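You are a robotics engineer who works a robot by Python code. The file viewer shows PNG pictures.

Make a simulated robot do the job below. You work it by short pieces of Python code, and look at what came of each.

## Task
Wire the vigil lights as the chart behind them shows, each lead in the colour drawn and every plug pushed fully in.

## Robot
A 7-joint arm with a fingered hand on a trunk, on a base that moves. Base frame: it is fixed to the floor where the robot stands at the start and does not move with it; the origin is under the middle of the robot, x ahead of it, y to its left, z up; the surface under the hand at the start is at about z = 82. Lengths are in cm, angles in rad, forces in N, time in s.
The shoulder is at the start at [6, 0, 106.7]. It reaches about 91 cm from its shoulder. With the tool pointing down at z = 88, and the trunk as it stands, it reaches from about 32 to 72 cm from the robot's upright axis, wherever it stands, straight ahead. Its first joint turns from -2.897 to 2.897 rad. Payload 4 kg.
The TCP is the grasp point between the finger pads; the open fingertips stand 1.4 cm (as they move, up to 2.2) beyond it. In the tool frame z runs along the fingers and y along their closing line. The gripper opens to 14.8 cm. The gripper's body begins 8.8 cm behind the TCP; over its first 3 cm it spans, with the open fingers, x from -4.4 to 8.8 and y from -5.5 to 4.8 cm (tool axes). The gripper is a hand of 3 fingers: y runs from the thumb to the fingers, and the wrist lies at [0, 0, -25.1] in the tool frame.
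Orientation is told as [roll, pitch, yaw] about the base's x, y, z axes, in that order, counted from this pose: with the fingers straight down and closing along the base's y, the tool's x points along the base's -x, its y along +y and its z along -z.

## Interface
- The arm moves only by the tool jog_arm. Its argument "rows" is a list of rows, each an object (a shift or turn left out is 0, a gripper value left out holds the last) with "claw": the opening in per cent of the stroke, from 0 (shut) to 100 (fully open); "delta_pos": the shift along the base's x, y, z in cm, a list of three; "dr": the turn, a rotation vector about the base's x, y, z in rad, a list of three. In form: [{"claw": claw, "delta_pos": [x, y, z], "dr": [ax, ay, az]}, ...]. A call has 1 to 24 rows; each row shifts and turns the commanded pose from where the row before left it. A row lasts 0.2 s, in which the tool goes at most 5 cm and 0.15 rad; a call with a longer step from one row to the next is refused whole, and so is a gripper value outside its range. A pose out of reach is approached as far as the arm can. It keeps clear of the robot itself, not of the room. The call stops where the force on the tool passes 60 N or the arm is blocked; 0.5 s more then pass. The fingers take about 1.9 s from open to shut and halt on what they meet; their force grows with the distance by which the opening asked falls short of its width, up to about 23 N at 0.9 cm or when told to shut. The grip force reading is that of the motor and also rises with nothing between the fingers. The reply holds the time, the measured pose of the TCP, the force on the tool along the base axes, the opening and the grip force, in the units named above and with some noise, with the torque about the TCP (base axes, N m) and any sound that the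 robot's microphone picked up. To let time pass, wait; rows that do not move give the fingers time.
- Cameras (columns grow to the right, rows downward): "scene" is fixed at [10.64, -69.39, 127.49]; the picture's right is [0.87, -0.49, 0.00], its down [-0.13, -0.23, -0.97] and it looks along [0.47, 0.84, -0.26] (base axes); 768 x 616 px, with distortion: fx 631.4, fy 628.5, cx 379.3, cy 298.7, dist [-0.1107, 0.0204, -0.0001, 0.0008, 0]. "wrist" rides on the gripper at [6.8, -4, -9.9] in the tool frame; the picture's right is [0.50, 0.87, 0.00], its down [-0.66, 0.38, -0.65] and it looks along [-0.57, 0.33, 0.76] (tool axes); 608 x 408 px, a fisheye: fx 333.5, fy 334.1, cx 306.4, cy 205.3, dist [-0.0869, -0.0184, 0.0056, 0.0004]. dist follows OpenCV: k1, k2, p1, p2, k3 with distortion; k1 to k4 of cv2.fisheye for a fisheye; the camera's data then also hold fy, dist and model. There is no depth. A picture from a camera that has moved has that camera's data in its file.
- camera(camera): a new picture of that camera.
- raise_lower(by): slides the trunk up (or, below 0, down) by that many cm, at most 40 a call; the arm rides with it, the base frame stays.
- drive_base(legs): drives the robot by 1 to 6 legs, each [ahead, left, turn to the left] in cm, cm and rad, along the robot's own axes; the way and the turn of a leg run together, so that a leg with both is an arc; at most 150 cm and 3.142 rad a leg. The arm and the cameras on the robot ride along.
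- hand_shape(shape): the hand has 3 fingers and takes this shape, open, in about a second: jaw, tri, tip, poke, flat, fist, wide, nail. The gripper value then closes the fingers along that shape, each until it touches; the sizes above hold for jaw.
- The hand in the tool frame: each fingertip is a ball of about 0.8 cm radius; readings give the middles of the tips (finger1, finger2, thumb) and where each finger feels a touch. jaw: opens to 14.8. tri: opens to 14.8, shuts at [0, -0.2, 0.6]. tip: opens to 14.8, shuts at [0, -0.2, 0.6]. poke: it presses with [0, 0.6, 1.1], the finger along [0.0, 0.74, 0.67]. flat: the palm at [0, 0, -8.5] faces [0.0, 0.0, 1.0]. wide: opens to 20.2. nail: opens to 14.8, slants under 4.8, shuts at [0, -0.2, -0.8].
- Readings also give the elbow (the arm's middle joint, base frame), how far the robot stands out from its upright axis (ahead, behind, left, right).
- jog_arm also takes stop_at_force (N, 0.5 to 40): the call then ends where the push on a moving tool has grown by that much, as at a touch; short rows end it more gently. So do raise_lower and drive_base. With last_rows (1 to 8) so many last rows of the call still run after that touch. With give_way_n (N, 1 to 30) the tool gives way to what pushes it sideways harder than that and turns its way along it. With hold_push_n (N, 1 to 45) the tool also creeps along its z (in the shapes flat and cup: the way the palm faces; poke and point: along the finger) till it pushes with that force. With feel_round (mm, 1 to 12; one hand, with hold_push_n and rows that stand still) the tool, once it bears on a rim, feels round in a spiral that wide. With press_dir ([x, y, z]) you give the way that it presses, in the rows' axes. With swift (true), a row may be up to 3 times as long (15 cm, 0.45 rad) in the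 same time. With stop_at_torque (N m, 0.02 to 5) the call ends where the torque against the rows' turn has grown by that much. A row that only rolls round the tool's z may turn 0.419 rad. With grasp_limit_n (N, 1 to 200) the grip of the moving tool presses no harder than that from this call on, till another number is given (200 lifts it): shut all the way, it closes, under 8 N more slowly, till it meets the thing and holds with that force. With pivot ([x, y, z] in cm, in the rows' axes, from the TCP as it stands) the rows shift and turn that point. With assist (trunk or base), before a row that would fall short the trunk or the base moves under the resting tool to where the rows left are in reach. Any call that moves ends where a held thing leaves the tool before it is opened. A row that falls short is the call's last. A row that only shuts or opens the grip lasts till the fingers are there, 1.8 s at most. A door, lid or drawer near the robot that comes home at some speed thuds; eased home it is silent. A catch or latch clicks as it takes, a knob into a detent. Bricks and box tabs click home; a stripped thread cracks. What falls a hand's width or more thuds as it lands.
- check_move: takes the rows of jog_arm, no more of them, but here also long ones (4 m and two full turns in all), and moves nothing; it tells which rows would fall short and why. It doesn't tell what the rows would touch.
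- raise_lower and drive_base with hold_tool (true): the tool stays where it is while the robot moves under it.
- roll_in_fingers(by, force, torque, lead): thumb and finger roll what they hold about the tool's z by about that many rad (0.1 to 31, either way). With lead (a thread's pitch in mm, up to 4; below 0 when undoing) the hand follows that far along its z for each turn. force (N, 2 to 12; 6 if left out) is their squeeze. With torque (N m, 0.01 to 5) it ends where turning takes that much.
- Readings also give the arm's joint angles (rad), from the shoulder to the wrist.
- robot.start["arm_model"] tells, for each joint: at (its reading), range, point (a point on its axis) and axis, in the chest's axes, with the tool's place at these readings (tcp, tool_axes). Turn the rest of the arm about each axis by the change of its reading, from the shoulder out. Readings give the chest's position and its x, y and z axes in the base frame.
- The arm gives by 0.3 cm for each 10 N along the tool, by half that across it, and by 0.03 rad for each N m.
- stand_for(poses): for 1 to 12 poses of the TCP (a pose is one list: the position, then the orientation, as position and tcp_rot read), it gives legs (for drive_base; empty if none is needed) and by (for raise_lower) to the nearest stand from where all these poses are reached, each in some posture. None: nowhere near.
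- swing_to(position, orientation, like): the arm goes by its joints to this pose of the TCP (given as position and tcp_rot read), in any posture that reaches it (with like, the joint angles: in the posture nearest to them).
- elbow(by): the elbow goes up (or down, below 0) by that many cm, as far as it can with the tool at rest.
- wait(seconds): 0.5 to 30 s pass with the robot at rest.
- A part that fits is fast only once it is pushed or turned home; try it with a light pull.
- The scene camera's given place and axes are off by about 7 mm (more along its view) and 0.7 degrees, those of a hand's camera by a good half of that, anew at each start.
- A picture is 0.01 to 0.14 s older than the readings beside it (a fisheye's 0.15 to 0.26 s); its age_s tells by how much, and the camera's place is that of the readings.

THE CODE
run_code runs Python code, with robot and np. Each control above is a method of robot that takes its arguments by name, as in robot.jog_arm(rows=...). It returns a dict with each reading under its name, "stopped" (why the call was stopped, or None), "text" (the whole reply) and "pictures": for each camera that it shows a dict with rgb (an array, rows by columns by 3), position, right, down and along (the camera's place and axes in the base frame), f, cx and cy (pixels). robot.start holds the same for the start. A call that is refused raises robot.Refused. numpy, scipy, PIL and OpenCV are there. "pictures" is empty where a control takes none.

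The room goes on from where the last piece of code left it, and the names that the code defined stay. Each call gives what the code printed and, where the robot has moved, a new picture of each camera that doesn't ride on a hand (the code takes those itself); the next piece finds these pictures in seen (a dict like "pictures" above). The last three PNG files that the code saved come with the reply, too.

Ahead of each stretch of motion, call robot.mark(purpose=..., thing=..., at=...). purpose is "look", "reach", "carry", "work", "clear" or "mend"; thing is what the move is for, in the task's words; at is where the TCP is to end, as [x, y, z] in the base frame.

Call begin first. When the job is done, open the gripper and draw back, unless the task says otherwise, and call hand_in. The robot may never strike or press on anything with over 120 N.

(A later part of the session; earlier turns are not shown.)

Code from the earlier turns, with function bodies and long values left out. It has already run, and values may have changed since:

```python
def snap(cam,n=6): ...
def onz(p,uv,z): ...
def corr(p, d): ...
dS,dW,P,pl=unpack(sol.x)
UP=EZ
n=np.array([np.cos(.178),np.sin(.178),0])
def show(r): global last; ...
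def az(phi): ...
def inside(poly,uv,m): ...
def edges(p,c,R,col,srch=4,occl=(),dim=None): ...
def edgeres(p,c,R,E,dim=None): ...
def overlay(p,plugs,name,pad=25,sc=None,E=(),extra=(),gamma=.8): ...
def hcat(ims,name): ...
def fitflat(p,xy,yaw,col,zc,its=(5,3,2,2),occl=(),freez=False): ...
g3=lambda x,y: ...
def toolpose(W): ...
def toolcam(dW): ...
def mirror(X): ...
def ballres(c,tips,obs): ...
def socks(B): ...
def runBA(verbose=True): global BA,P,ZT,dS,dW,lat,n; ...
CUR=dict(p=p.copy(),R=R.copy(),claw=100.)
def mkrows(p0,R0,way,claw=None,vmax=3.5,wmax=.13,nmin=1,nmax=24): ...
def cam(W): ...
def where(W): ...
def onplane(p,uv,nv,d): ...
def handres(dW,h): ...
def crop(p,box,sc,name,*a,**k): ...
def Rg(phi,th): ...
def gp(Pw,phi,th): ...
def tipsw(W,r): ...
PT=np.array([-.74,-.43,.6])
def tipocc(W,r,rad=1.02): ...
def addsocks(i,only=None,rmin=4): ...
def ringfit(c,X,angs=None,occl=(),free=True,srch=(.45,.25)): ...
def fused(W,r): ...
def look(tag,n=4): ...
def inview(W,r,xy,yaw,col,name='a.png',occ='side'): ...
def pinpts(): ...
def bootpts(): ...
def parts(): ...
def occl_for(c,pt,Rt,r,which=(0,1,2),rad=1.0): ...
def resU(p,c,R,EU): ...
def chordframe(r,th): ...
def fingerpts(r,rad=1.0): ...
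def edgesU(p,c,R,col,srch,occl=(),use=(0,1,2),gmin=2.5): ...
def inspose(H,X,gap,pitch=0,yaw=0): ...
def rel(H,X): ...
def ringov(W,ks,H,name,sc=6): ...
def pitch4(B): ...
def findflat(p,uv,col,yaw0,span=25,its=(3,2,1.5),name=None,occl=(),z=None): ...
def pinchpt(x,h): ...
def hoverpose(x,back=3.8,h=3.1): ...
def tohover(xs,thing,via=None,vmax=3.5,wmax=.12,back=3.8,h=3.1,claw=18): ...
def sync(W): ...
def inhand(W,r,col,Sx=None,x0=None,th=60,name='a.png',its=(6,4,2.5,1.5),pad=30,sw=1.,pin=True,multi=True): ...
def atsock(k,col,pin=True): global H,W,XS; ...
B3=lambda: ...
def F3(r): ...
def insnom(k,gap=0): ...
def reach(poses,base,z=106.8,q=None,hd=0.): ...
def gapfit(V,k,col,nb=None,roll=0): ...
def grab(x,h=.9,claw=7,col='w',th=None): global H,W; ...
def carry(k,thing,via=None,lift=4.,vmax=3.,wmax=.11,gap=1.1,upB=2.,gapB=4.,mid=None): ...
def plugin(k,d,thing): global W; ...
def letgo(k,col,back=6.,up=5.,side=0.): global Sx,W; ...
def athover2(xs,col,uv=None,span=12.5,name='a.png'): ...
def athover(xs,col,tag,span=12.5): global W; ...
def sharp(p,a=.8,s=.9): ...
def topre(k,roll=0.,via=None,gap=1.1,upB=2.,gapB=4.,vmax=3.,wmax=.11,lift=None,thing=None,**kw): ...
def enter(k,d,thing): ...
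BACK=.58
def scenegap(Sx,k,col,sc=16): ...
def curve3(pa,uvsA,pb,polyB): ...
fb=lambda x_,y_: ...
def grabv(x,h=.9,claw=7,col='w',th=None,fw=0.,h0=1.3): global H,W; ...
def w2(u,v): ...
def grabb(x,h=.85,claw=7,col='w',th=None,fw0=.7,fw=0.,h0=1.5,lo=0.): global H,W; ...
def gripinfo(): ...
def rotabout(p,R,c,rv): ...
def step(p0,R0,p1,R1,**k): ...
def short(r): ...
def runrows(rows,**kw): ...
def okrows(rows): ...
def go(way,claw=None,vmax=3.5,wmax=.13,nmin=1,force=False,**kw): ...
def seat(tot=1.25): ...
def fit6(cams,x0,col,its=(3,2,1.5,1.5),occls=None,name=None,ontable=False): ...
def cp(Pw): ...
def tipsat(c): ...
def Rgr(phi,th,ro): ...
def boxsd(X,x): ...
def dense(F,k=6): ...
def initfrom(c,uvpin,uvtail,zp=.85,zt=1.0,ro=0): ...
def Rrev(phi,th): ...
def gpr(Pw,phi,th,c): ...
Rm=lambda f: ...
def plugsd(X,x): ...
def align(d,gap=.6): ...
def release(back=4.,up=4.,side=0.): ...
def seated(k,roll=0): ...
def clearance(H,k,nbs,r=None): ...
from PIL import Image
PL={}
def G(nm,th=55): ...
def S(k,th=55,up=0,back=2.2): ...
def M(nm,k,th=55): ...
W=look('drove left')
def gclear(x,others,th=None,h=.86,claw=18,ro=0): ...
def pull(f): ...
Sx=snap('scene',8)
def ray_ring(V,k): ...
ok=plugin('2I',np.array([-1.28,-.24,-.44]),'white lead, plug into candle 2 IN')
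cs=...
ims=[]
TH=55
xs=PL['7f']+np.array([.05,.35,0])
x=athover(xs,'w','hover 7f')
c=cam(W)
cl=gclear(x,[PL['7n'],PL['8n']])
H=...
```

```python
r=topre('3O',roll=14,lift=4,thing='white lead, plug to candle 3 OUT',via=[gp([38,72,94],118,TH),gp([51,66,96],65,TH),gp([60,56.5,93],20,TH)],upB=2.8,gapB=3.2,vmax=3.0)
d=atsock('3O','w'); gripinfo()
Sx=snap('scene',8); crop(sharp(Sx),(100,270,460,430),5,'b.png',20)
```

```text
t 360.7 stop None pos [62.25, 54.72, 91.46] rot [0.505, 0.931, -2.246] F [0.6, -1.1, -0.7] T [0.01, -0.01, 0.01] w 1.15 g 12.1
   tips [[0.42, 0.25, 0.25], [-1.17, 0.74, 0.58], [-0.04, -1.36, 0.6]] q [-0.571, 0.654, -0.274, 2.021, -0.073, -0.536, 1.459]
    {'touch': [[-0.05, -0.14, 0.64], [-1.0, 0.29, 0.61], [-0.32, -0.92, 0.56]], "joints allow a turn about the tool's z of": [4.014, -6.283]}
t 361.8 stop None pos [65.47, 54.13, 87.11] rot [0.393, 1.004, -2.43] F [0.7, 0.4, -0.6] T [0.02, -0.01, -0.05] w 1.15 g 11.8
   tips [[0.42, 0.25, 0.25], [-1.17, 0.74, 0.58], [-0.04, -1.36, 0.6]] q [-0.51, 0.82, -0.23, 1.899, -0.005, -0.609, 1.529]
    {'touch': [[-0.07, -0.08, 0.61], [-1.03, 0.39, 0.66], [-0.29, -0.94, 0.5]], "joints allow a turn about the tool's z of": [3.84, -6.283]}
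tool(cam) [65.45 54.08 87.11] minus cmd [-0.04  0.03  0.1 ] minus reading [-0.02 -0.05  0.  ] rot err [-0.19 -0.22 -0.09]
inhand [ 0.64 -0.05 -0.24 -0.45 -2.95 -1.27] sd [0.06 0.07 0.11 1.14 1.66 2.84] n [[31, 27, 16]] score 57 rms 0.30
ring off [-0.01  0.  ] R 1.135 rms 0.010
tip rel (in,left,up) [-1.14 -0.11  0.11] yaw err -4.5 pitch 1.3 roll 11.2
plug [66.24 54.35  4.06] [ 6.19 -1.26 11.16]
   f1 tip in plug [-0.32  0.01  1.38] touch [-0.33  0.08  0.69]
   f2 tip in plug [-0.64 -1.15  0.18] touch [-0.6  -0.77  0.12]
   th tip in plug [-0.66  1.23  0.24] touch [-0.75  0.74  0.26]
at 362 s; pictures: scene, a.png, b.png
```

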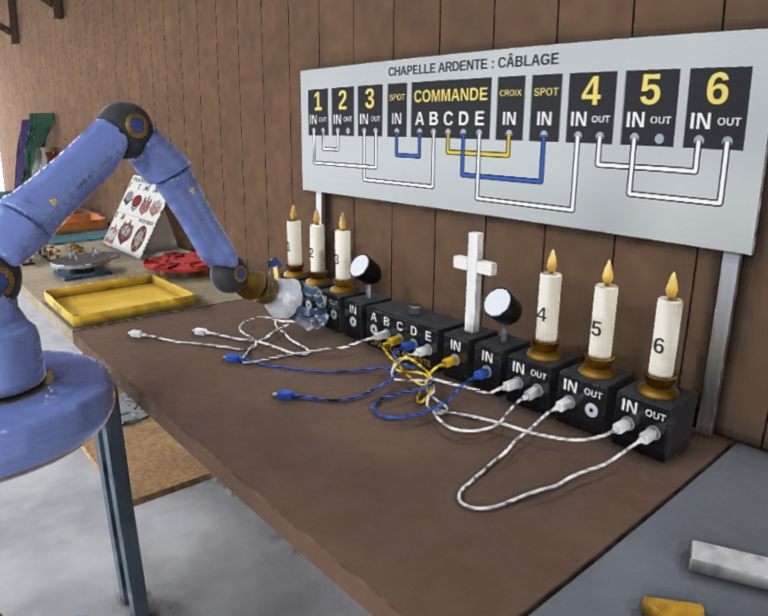

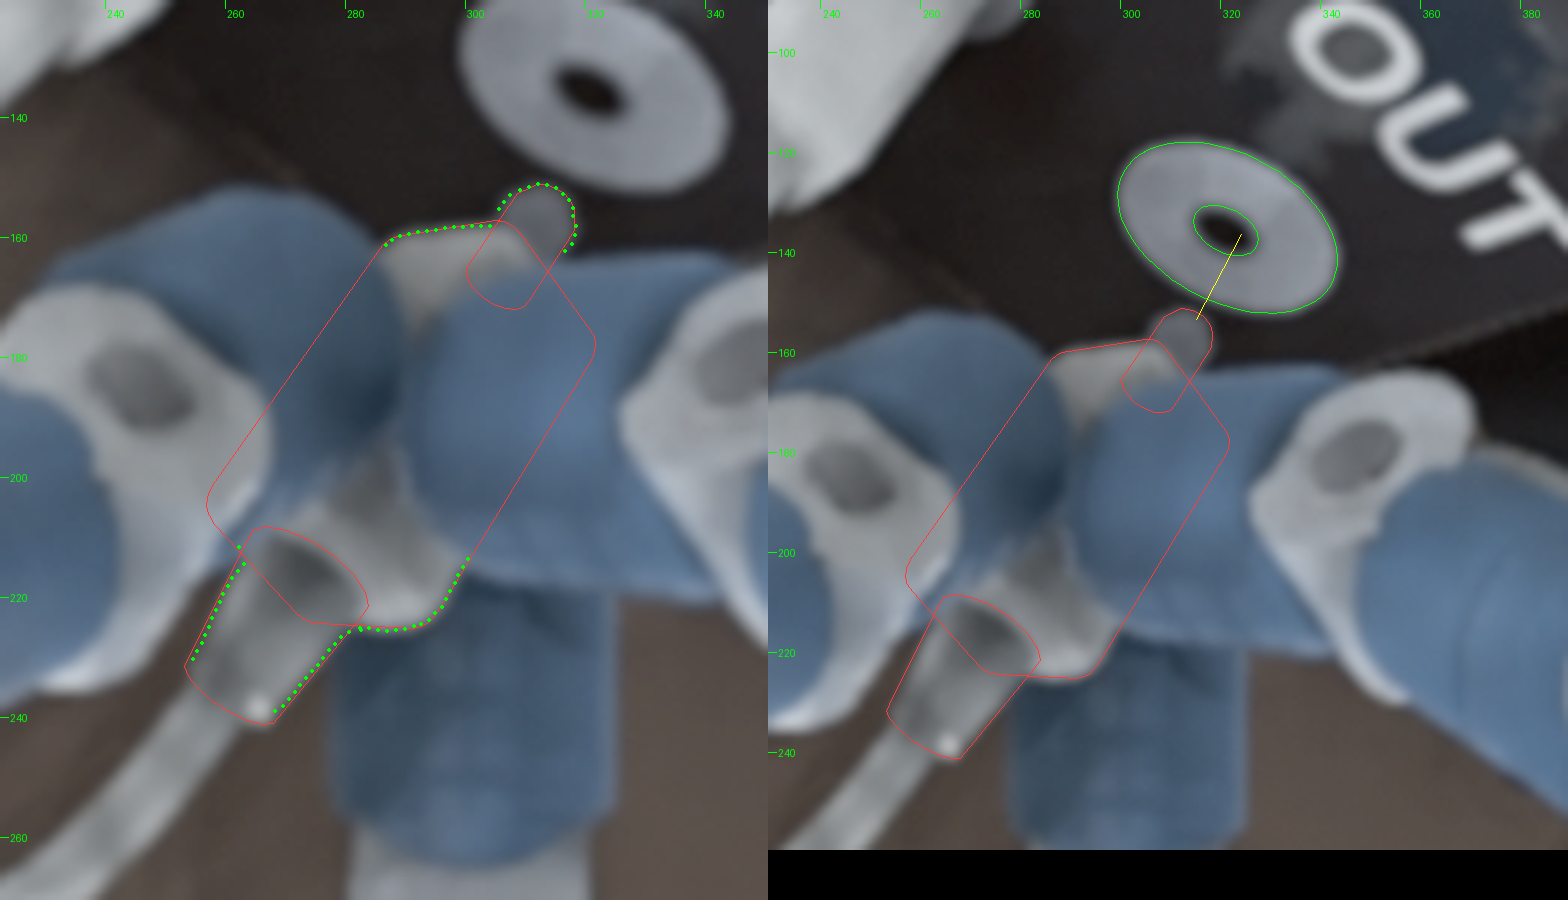

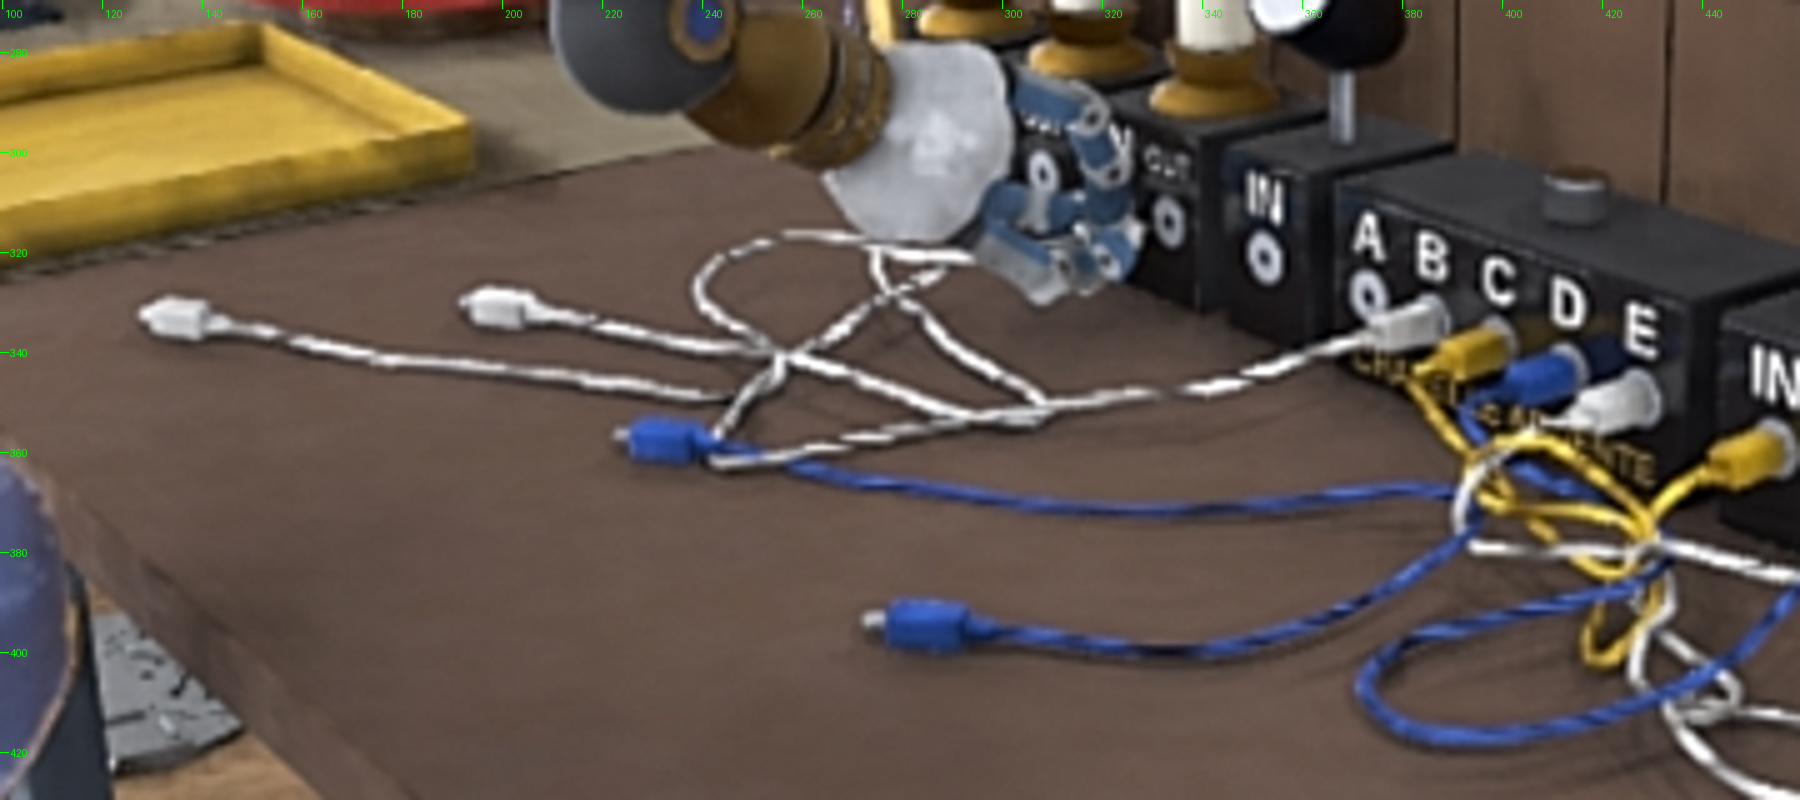

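```python
ok=plugin('3O',d,'white lead, plug into candle 3 OUT')
if ok:
    letgo('3O','w',back=7,up=8,side=0)
    cs=corr(Sx,dS); crop(sharp(Sx),(100,270,460,430),5,'c.png',20)
```

```text
t 364.1 stop None pos [66.73, 54.21, 87.11] rot [0.371, 0.994, -2.393] F [-3.1, -1.0, 0.7] T [-0.02, -0.01, 0.01] w 1.24 g 11.9
   tips [[0.27, 0.14, 0.01], [-1.17, 0.74, 0.58], [-0.04, -1.36, 0.6]] q [-0.449, 0.834, -0.201, 1.84, -0.141, -0.569, 1.585]
    {'mean force': [-3.41, -0.12, 1.09], 'touch': [[0.12, -0.21, 0.8], [-1.02, 0.28, 0.61], [-0.32, -0.91, 0.62]], "joints allow a turn about the tool's z of": [3.84, -6.283]}
F [-3.37  0.51  1.09] travel [ 1.25 -0.16  0.  ]
t 366.6 stop None pos [67.68, 54.28, 87.14] rot [0.371, 0.988, -2.392] F [-11.6, -2.2, 3.2] T [-0.06, 0.03, 0.03] w 1.29 g 11.9
   tips [[0.37, 0.06, 0.07], [-1.3, 0.73, 0.45], [-0.04, -1.36, 0.6]] q [-0.438, 0.846, -0.194, 1.801, -0.15, -0.538, 1.588]
    {'mean force': [-12.41, -3.36, 2.69], 'touch': [[0.06, 0.07, 0.8], [-1.04, 0.37, 0.52], [-0.3, -0.95, 0.52]], "joints allow a turn about the tool's z of": [3.84, -6.283], 'heard': 'snap'}
F [-12.82  -1.     2.69] heard snap
t 368.1 stop None pos [67.39, 54.33, 87.07] rot [0.374, 0.995, -2.391] F [2.0, 0.7, 0.9] T [0.02, -0.03, -0.04] w 1.35 g 11.9
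   tips [[0.42, 0.08, -0.02], [-1.18, 0.81, 0.55], [0.05, -1.37, 0.55]] q [-0.44, 0.845, -0.194, 1.815, -0.143, -0.557, 1.583]
    {'mean force': [2.85, 0.68, 1.51], 'touch': [[0.1, -0.16, 0.84], [-1.03, 0.29, 0.51], [-0.25, -0.86, 0.5]], "joints allow a turn about the tool's z of": [3.84, -6.283]}
pull F [2.93 0.14 1.51]
OK [-2.33 -0.18  1.09]
t 370.7 stop None pos [60.52, 52.93, 94.89] rot [0.374, 0.994, -2.391] F [0.5, -0.6, -0.1] T [0.01, -0.02, -0.01] w 2.67 g 0.0
   tips [[1.75, 0.97, 0.6], [-1.83, 1.12, 0.64], [0.0, -2.1, 0.55]] q [-0.506, 0.527, -0.234, 2.11, -0.134, -0.529, 1.55]
    {"joints allow a turn about the tool's z of": [3.84, -6.283]}
tool(cam) [60.57 52.97 94.95] minus cmd [ 0.14 -0.06 -0.  ] minus reading [0.05 0.04 0.06] rot err [-0.05 -0.2  -0.35]
after 3O 3O gap 0.18 yaw -1.7 pitch 0.1 roll 20.3 ring off [-0.13 -0.05] 34
at 371 s; pictures: scene, b.png, a.png, c.png
```

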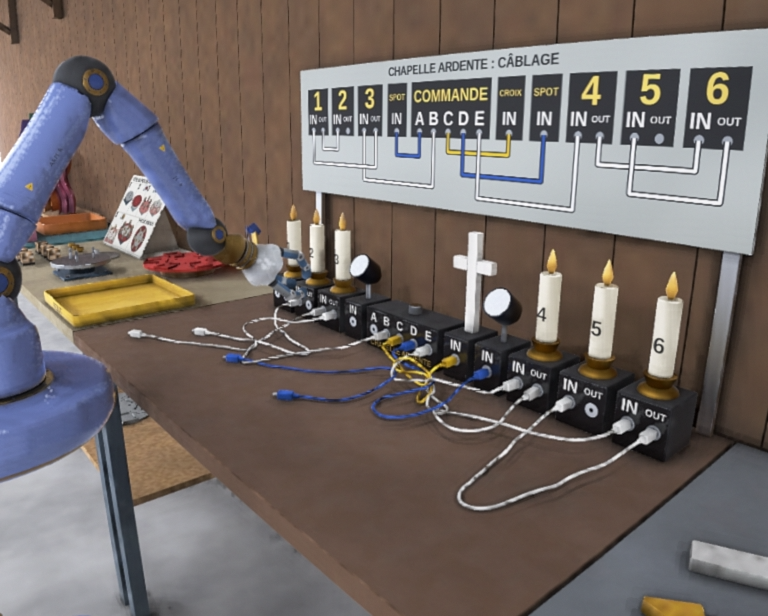

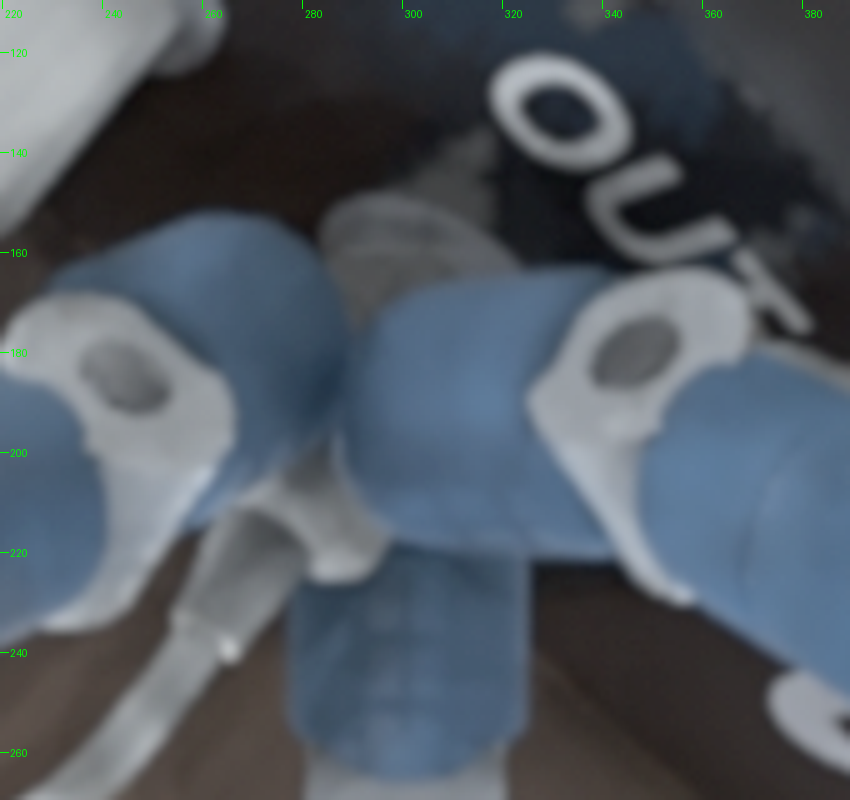

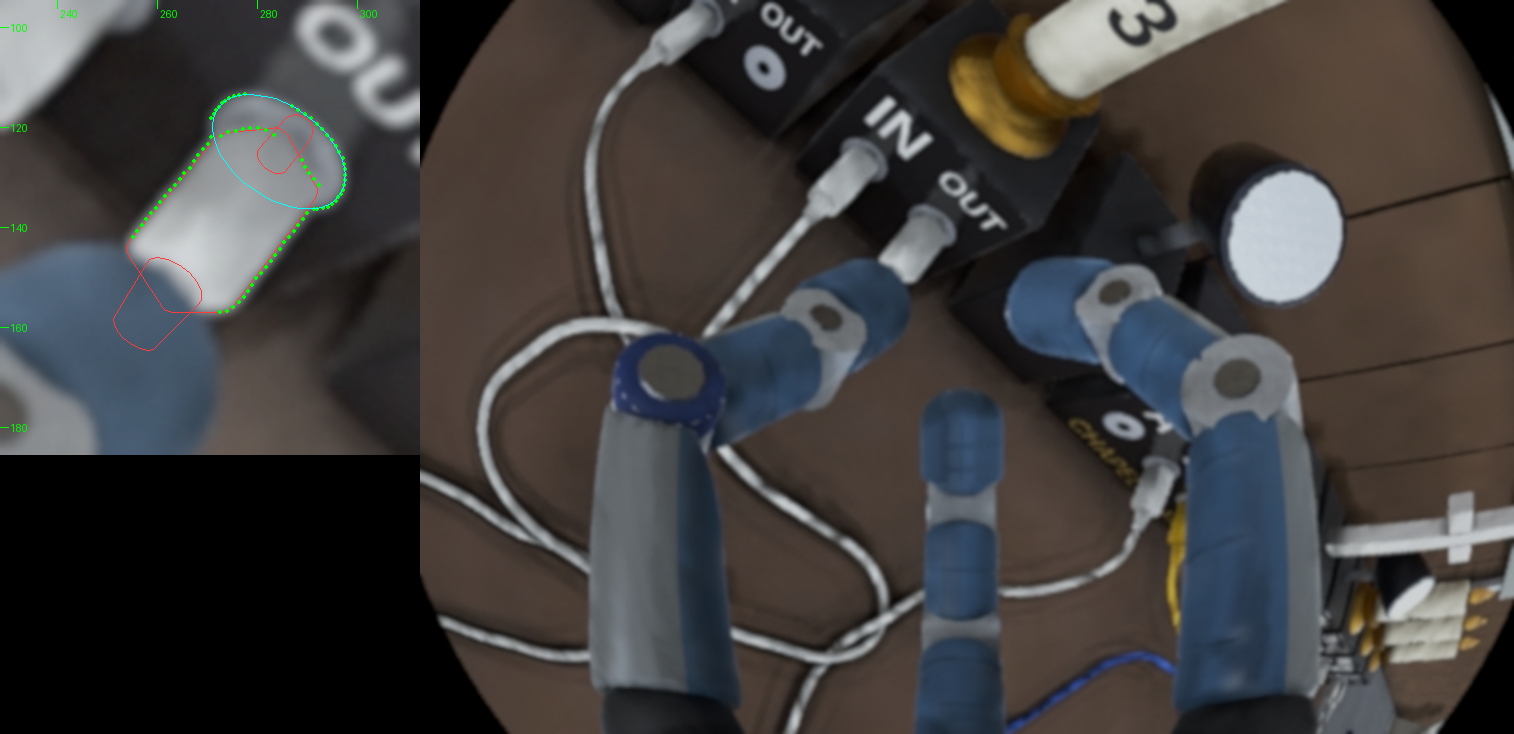

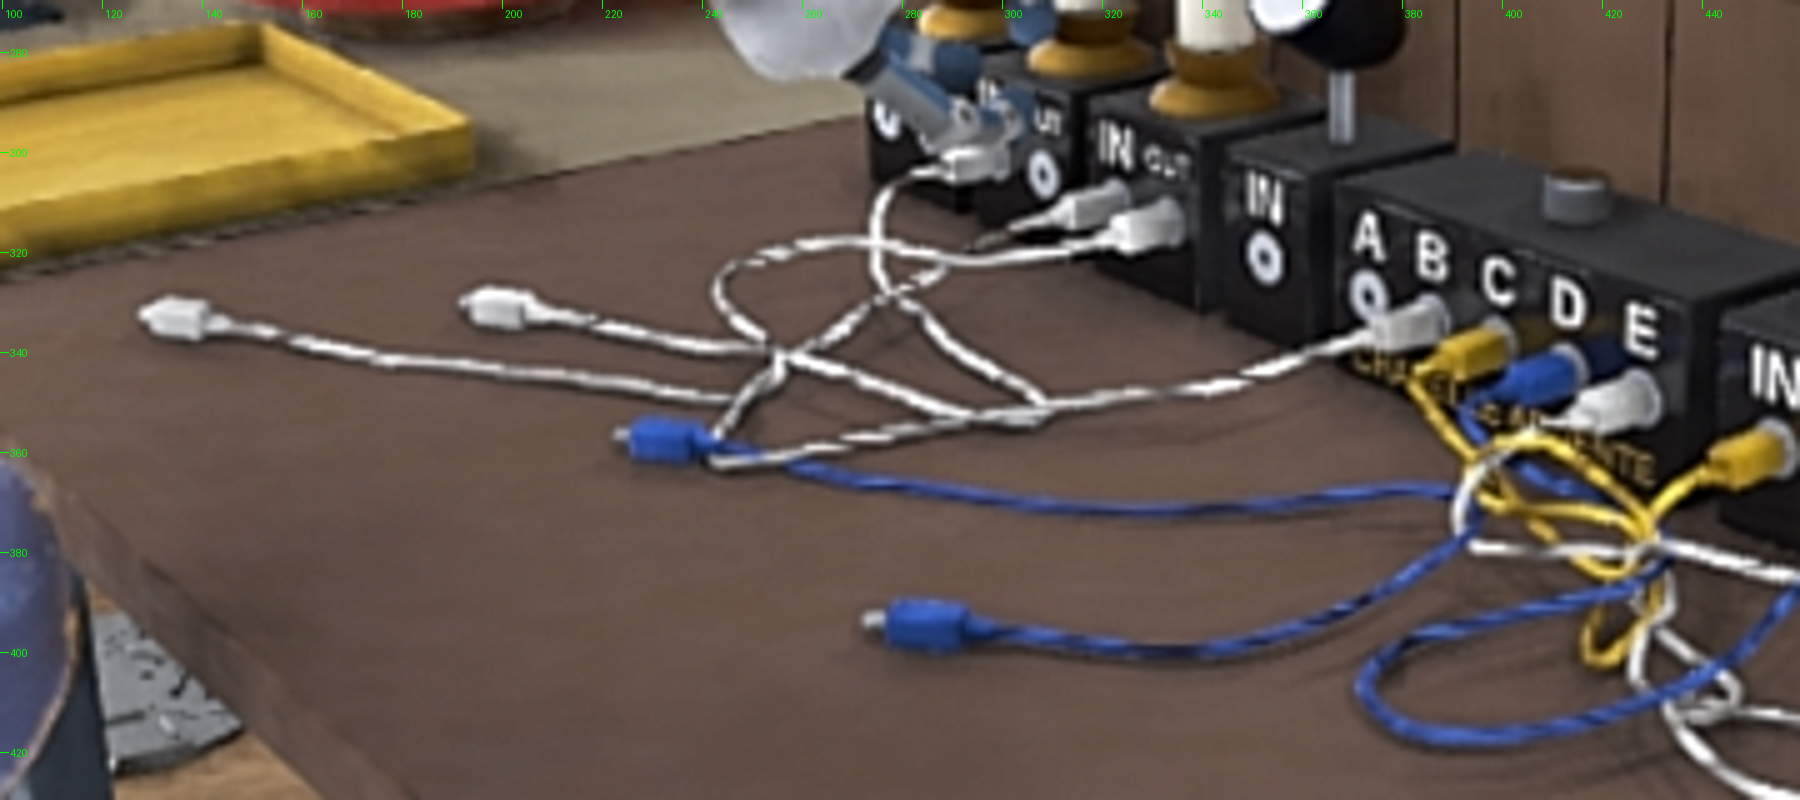

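```python
Sx=snap('scene',16); cs=corr(Sx,dS)
x6,ims=fit6([cs],initfrom(cs,(222.5,356.5),(243,358.5),.68,.7),'b',ontable=True)
xs,im=findflat(cs,(232.5,357.3),'b',135,span=12.5,its=(2,1.5,1))
hcat([ims[0],im],'a.png')
crop(sharp(Sx,1.0,.9),(210,325,290,375),20,'b.png',10)
for uv in [(243,362),(254,361),(243,356),(246,350),(255,342),(256,340),(235,348.5),(290,353)]: print(uv,onz(cs,uv,ZT+.4)[0][:2])
TH=55
for th in (50,55):
    p_,R_=gp(pinchpt(xs,.9),xs[2],th); rows=mkrows(CUR['p'],CUR['R'],[gp([52,48,93],70,th),(p_+UP*4,R_),(p_,R_)]); print(th,okrows(rows))
```

```text
fit6 [ 43.84  47.12   0.69 135.67  -0.53   0.25] score 48/65
plug [ 43.84  47.14 135.01] score 44/53 rms 0.29
(243, 362) [45.03 44.51]
(254, 361) [47.1  43.99]
(243, 356) [46.08 47.7 ]
(246, 350) [47.72 50.75]
(255, 342) [50.98 54.57]
(256, 340) [51.6 55.7]
(235, 348.5) [46.   52.72]
(290, 353) [54.99 44.75]
50 True
55 True
at 371 s; pictures: scene, a.png, b.png
```

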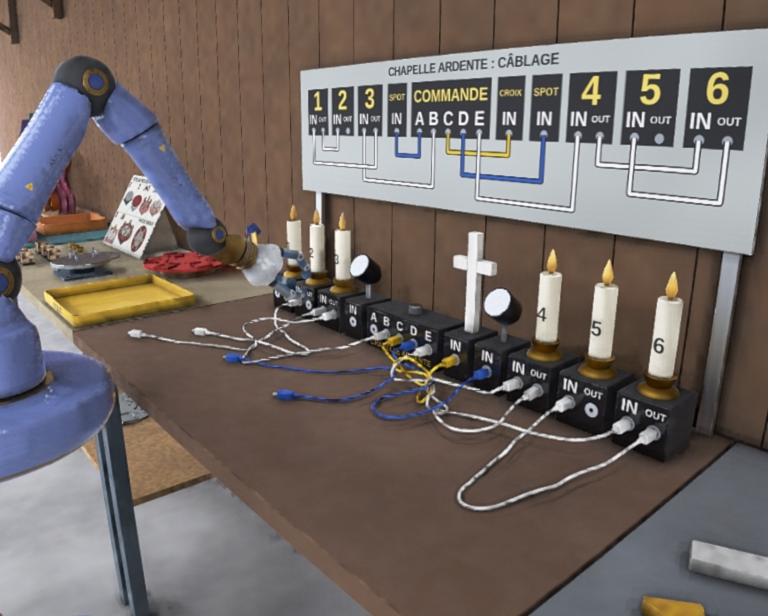

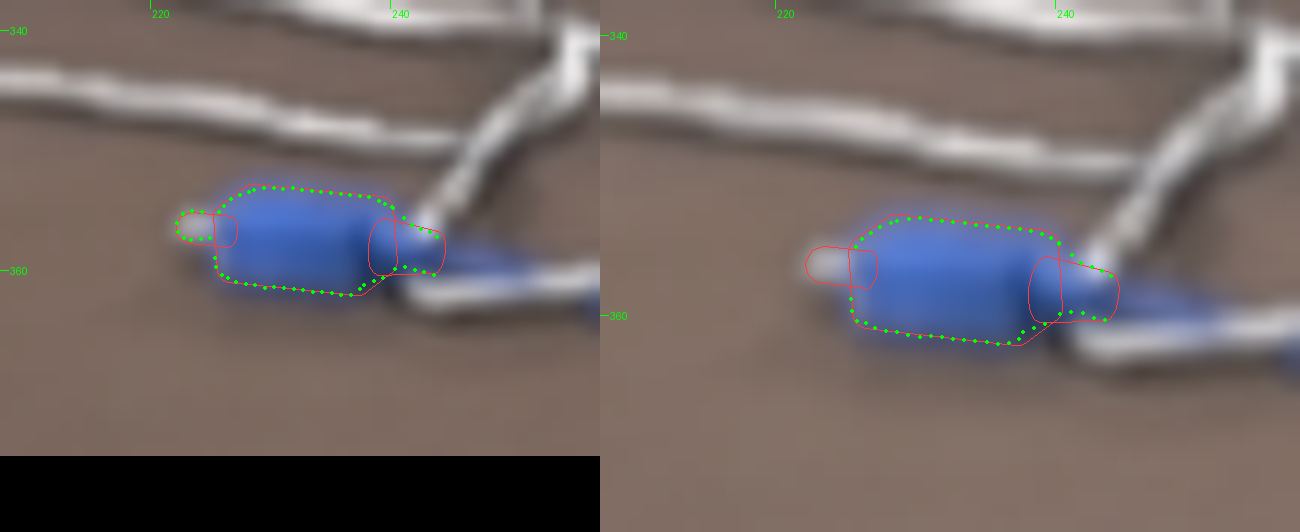

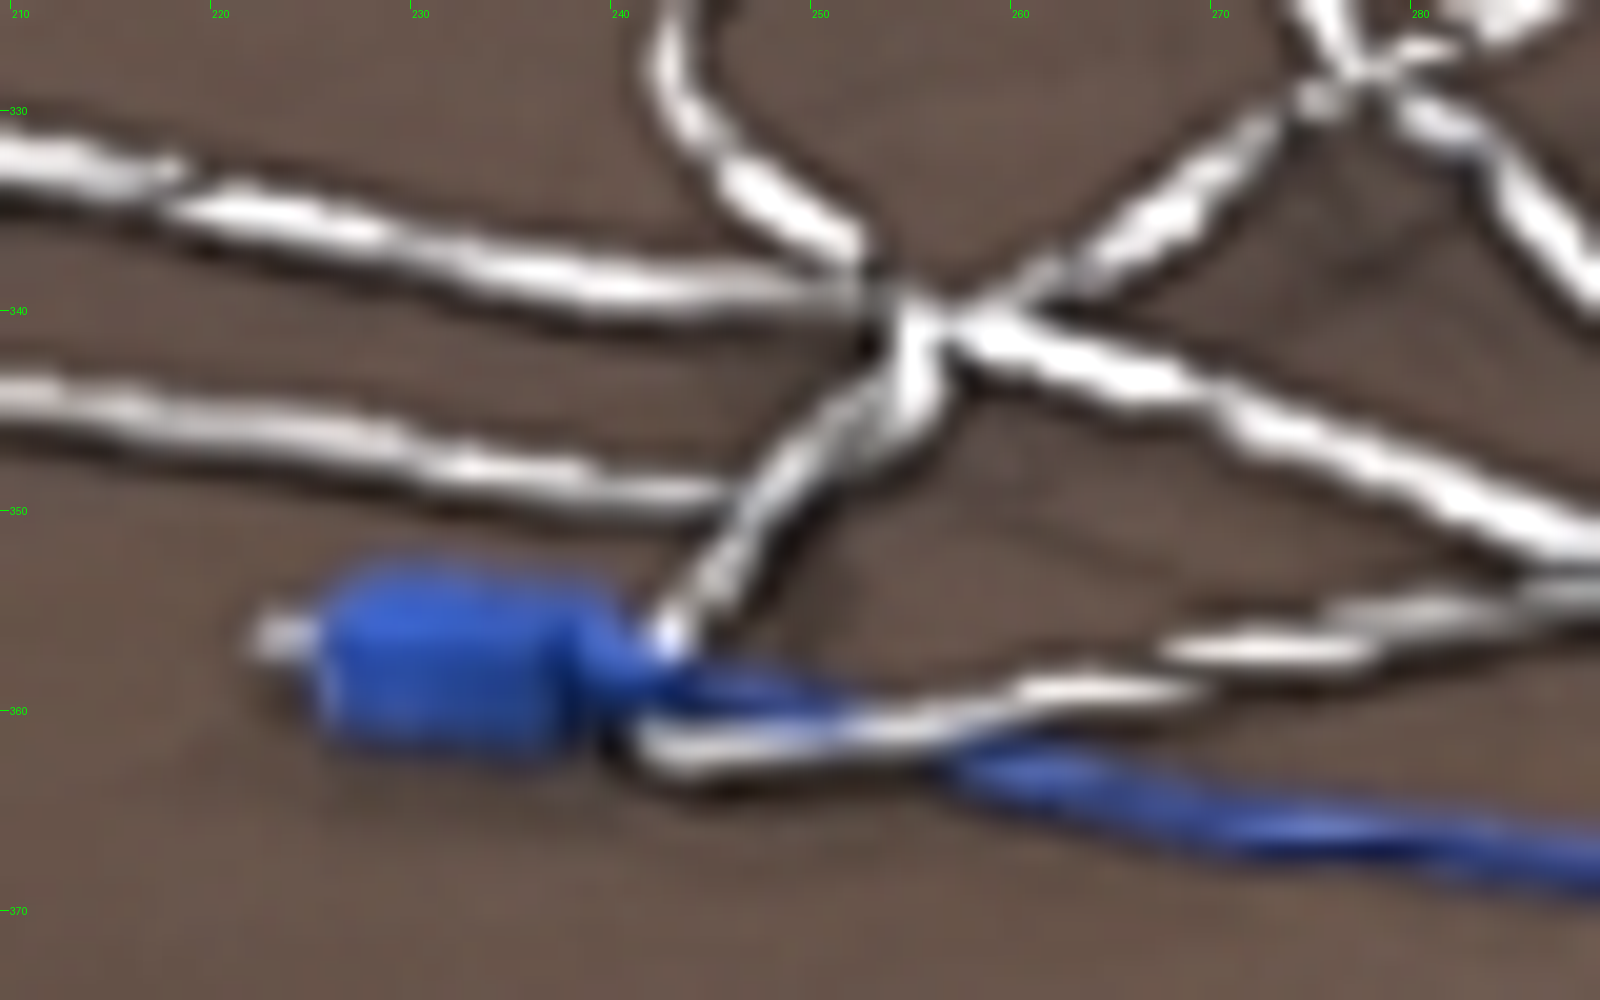

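```python
TH=50
r=tohover(xs,'blue lead for the left spot and A, first plug',via=[gp([52,48,94],70,TH)],h=3.8,back=2.6)
x=athover(xs,'b','hover b4')
```

```text
t 375.3 stop None pos [45.84, 45.03, 86.87] rot [0.535, 0.727, -0.056] F [0.4, 0.5, 0.6] T [0.03, 0.01, 0.02] w 2.67 g 0.0
   tips [[1.75, 0.97, 0.6], [-1.83, 1.12, 0.64], [0.0, -2.1, 0.55]] q [-0.024, 0.997, -0.131, 1.314, -2.522, -1.602, 1.51]
    {"joints allow a turn about the tool's z of": [1.745, -4.712]}
tool(cam) [45.81 45.02 86.8 ] minus cmd [-0.21  0.06 -0.03] minus reading [-0.03 -0.01 -0.07] rot err [-0.13  0.18  0.01]
plug [ 43.76  47.07 134.94] score 42/64 rms 0.46
at 375 s; pictures: scene, a.png
```

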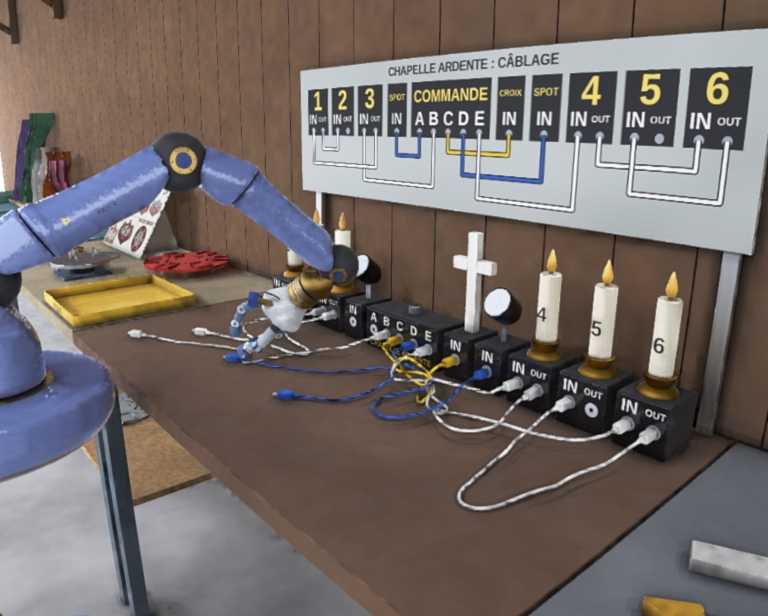

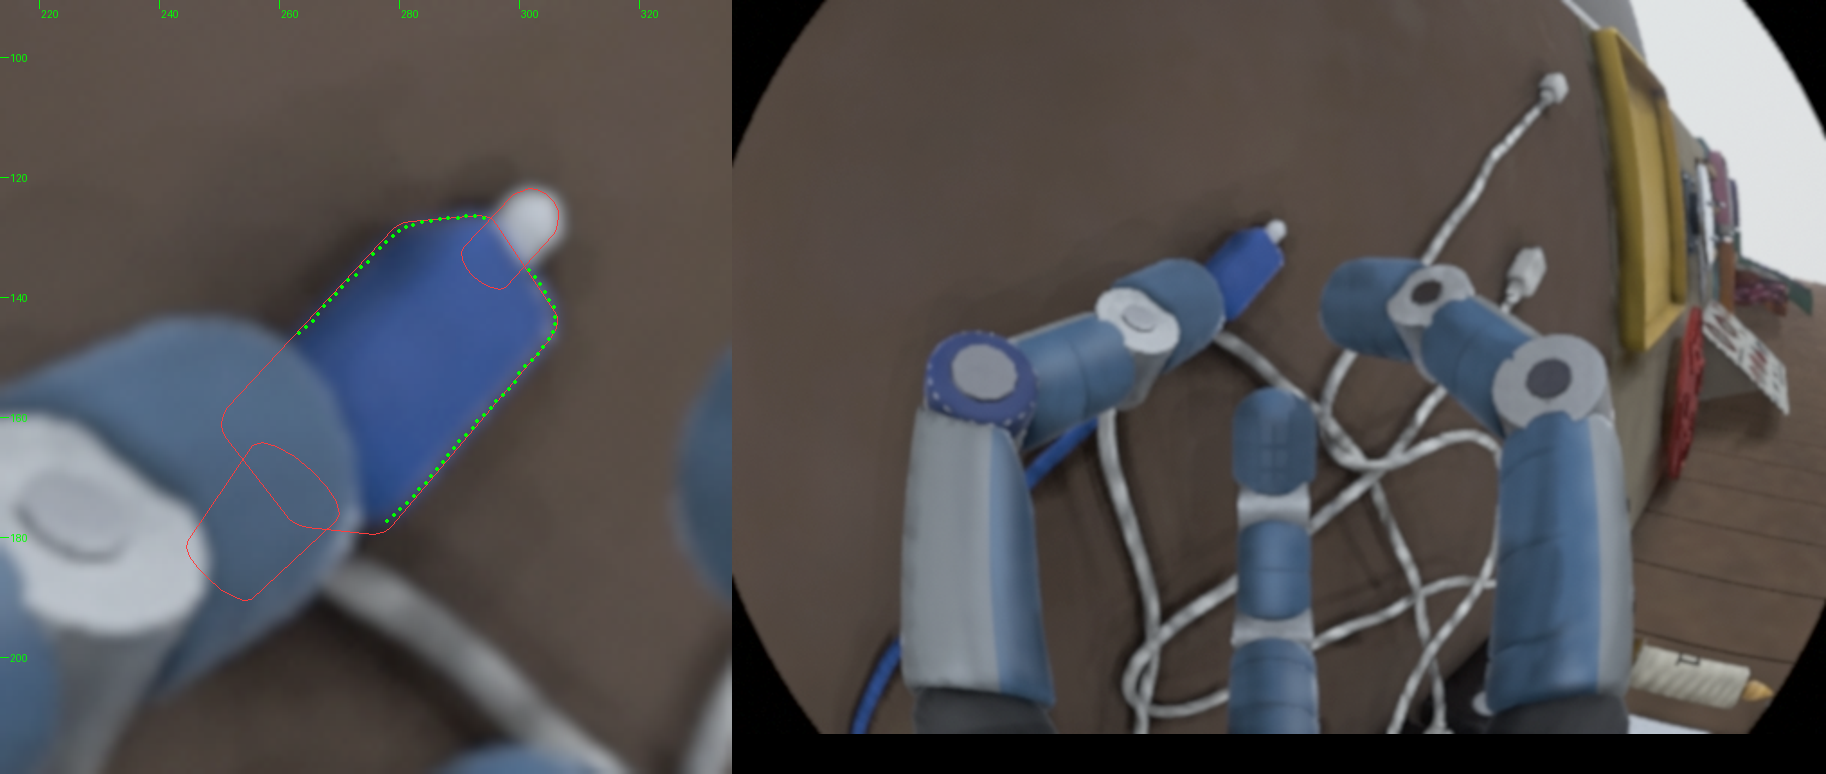

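```python
print(BACK,PT)
c=cam(W); a=az(x[2]); l=az(x[2]+90); X0=np.r_[x[:2],ZT]
uvs=[(272,188),(282,193),(295,202),(310,214),(322,224)]
for z in (.2,.5,.9):
    print(z,[np.round((onz(c,uv,ZT+z)[0]-X0)@np.c_[a,l],2).tolist() for uv in uvs])
Q=curve3(c,uvs,cs,[(242.5,358),(243,356),(245.5,353),(247.5,349.5),(250.5,346),(254,343.5)])
print(Q)
for z in (.2,.5,.9):
    print('scene',z,[np.round((onz(cs,uv,ZT+z)[0]-X0)@np.c_[a,l],2).tolist() for uv in [(243,356),(245.5,353),(247.5,349.5),(250.5,346),(254,343.5)]])
for cl in (15,4.4):
    p_,R_=gp(pinchpt(x,.88),x[2],TH)
    T=tipsat(cl) if cl>10 else np.array([[0.4,0.25,0.05],[-1.1,0.8,0.45],[0.0,-1.4,0.5]])
    Fp=fingerpts(dict(fingertips=T),.8); X=(np.concatenate([dense(F,14) for F in Fp])@R_.T+p_-X0)@np.c_[a,l,UP]
    print('claw',cl,'tips',np.round((T@R_.T+p_-X0)@np.c_[a,l,UP],2).tolist())
    print('      ',' '.join('%5.1f'%v for v in np.arange(-.5,-6,-.5)))
    for al in np.arange(.5,-5,-.5):
        row=[]
        for v in np.arange(-.5,-6,-.5):
            m=(abs(X[:,0]-al)<.27)&(abs(X[:,1]-v)<.27); row.append('%5.2f'%X[m,2].min() if m.any() and X[m,2].min()<1.5 else '    .')
        print('%5.1f '%al,' '.join(row))
```

```text
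0.58 [-0.74 -0.43  0.6 ]
0.2 [[-1.33, -1.33], [-1.05, -2.01], [-0.76, -3.06], [-0.46, -4.44], [-0.22, -5.66]]
0.5 [[-1.46, -1.15], [-1.19, -1.82], [-0.9, -2.85], [-0.61, -4.2], [-0.37, -5.4]]
0.9 [[-1.64, -0.92], [-1.37, -1.57], [-1.1, -2.56], [-0.81, -3.87], [-0.58, -5.04]]
[45.68 46.97  0.29] miss 0.10
[45.99 47.97 -0.1 ] miss 0.06
[46.49 48.83  0.04] miss 0.00
[47.29 50.13 -0.08] miss 0.00
[47.95 51.    0.11] miss 0.00
[[45.68 46.97 82.28]
 [45.99 47.97 81.89]
 [46.49 48.83 82.02]
 [47.29 50.13 81.91]
 [47.95 51.   82.1 ]]
scene 0.2 [[-0.93, -2.56], [-0.63, -4.26], [-0.09, -6.25], [0.27, -8.36], [0.25, -9.99]]
scene 0.5 [[-1.31, -1.85], [-1.01, -3.54], [-0.47, -5.52], [-0.12, -7.61], [-0.13, -9.23]]
scene 0.9 [[-1.82, -0.9], [-1.52, -2.58], [-0.99, -4.54], [-0.63, -6.62], [-0.65, -8.22]]
claw 15 tips [[1.2, 0.0, 3.0], [-0.65, -1.66, 0.8], [-0.64, 1.65, 0.8]]
        -0.5  -1.0  -1.5  -2.0  -2.5  -3.0  -3.5  -4.0  -4.5  -5.0  -5.5
  0.5      .     .     .     .     .     .     .     .     .     .     .
  0.0      .  0.71 -0.01  0.02  0.27     .     .     .     .     .     .
 -0.5      .  0.08 -0.13 -0.13  0.11  0.82     .     .     .     .     .
 -1.0      .  0.23 -0.11 -0.09  0.10  0.33     .     .     .     .     .
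 -1.5      .     .  0.24  0.07  0.10  0.42  1.03     .     .     .     .
 -2.0      .     .  0.67  0.23  0.26  0.53  0.74  1.39     .     .     .
 -2.5      .     .     .  1.05  0.56  0.52  0.63  1.24     .     .     .
 -3.0      .     .     .     .  0.68  0.63  0.75  1.17     .     .     .
 -3.5      .     .     .     .  0.91  0.84  0.87  1.09     .     .     .
 -4.0      .     .     .     .     .  1.07  1.05  1.27     .     .     .
 -4.5      .     .     .     .     .  1.45  1.36  1.39     .     .     .
claw 4.4 tips [[-0.15, -0.02, 2.25], [-0.5, -1.25, 1.21], [-0.56, 1.21, 1.06]]
        -0.5  -1.0  -1.5  -2.0  -2.5  -3.0  -3.5  -4.0  -4.5  -5.0  -5.5
  0.5      .  0.78  0.78     .     .     .     .     .     .     .     .
  0.0   0.89  0.39  0.37  0.51     .     .     .     .     .     .     .
 -0.5   0.67  0.29  0.27  0.42  0.76     .     .     .     .     .     .
 -1.0   1.03  0.42  0.42  0.40  0.51     .     .     .     .     .     .
 -1.5      .  0.99  0.48  0.41  0.56  0.88  1.49     .     .     .     .
 -2.0      .     .  0.85  0.79  0.72  0.74  1.05     .     .     .     .
 -2.5      .     .     .  0.91  0.73  0.76  1.06     .     .     .     .
 -3.0      .     .     .  1.34  0.94  0.92  1.06     .     .     .     .
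 -3.5      .     .     .     .  1.16  1.11  1.14  1.44     .     .     .
 -4.0      .     .     .     .     .  1.30  1.33     .     .     .     .
 -4.5      .     .     .     .     .     .  1.49     .     .     .     .
at 375 s; pictures: none, as the robot has not moved
```

```python
sync(W); h=.87; fw0=1.45; fw=.1
x=np.array([43.78,47.09,134.5]); a=az(x[2]); l=az(x[2]+90)
rows=mkrows(CUR['p'],CUR['R'],[gp(pinchpt(x,h+1.5)+a*fw0,x[2],TH),gp(pinchpt(x,h+.2)+a*fw0,x[2],TH)],claw=16,vmax=1.1,wmax=.05)
e=a*(fw-fw0)
rows+=[dict(delta_pos=(-UP*.18).tolist()),dict(delta_pos=(e*.25).tolist()),dict(delta_pos=(e*.4).tolist()),dict(delta_pos=(e*.35).tolist(),claw=14),dict(),dict(claw=4.4),dict(),dict(),dict(),dict()]
assert okrows(rows)
r=runrows(rows)
W=look('grip b4'); where(W)
H=inhand(W,last,'b',None,th=TH,pin=True); gripinfo()
Image.fromarray((255*(W['rgb']/255.)**.8).astype(np.uint8)).resize((1216,816),Image.BICUBIC).save('c.png')
```

```text
t 378.8 stop None pos [44.04, 46.86, 83.98] rot [0.543, 0.723, -0.058] F [0.2, -0.4, -0.9] T [-0.01, 0.05, 0.02] w 1.49 g 8.2
   tips [[0.54, 0.32, 0.03], [-1.13, 0.83, 0.53], [-0.03, -1.43, 0.45]] q [-0.037, 1.002, -0.099, 1.412, -2.506, -1.491, 1.48]
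    {'mean force': [-0.09, -0.05, 0.08], 'touch': [[-0.02, 0.53, 1.0], [-0.78, 0.36, 0.51], [-0.33, -0.86, 0.46]], "joints allow a turn about the tool's z of": [1.745, -4.712]}
tool(cam) [44.09 46.86 83.93] minus cmd [0.03 0.04 0.01] minus reading [ 0.05 -0.   -0.05] rot err [ 0.27 -0.17  0.01]
inhand [ 0.21 -0.14 -0.4  -1.14 -3.31  0.08] sd [0.05 0.08 0.12 1.45 1.97 2.61] n [[39, 30, 16]] score 64 rms 0.47
plug [44.08 47.11  0.74] [137.24   3.35  -2.16]
   f1 tip in plug [0.16 0.09 1.68] touch [ 0.69 -0.36  0.78]
   f2 tip in plug [-0.21 -1.12  0.39] touch [-0.16 -0.55  0.47]
   th tip in plug [-0.26  1.39  0.38] touch [-0.27  0.75  0.37]
at 379 s; pictures: scene, a.png, c.png
```

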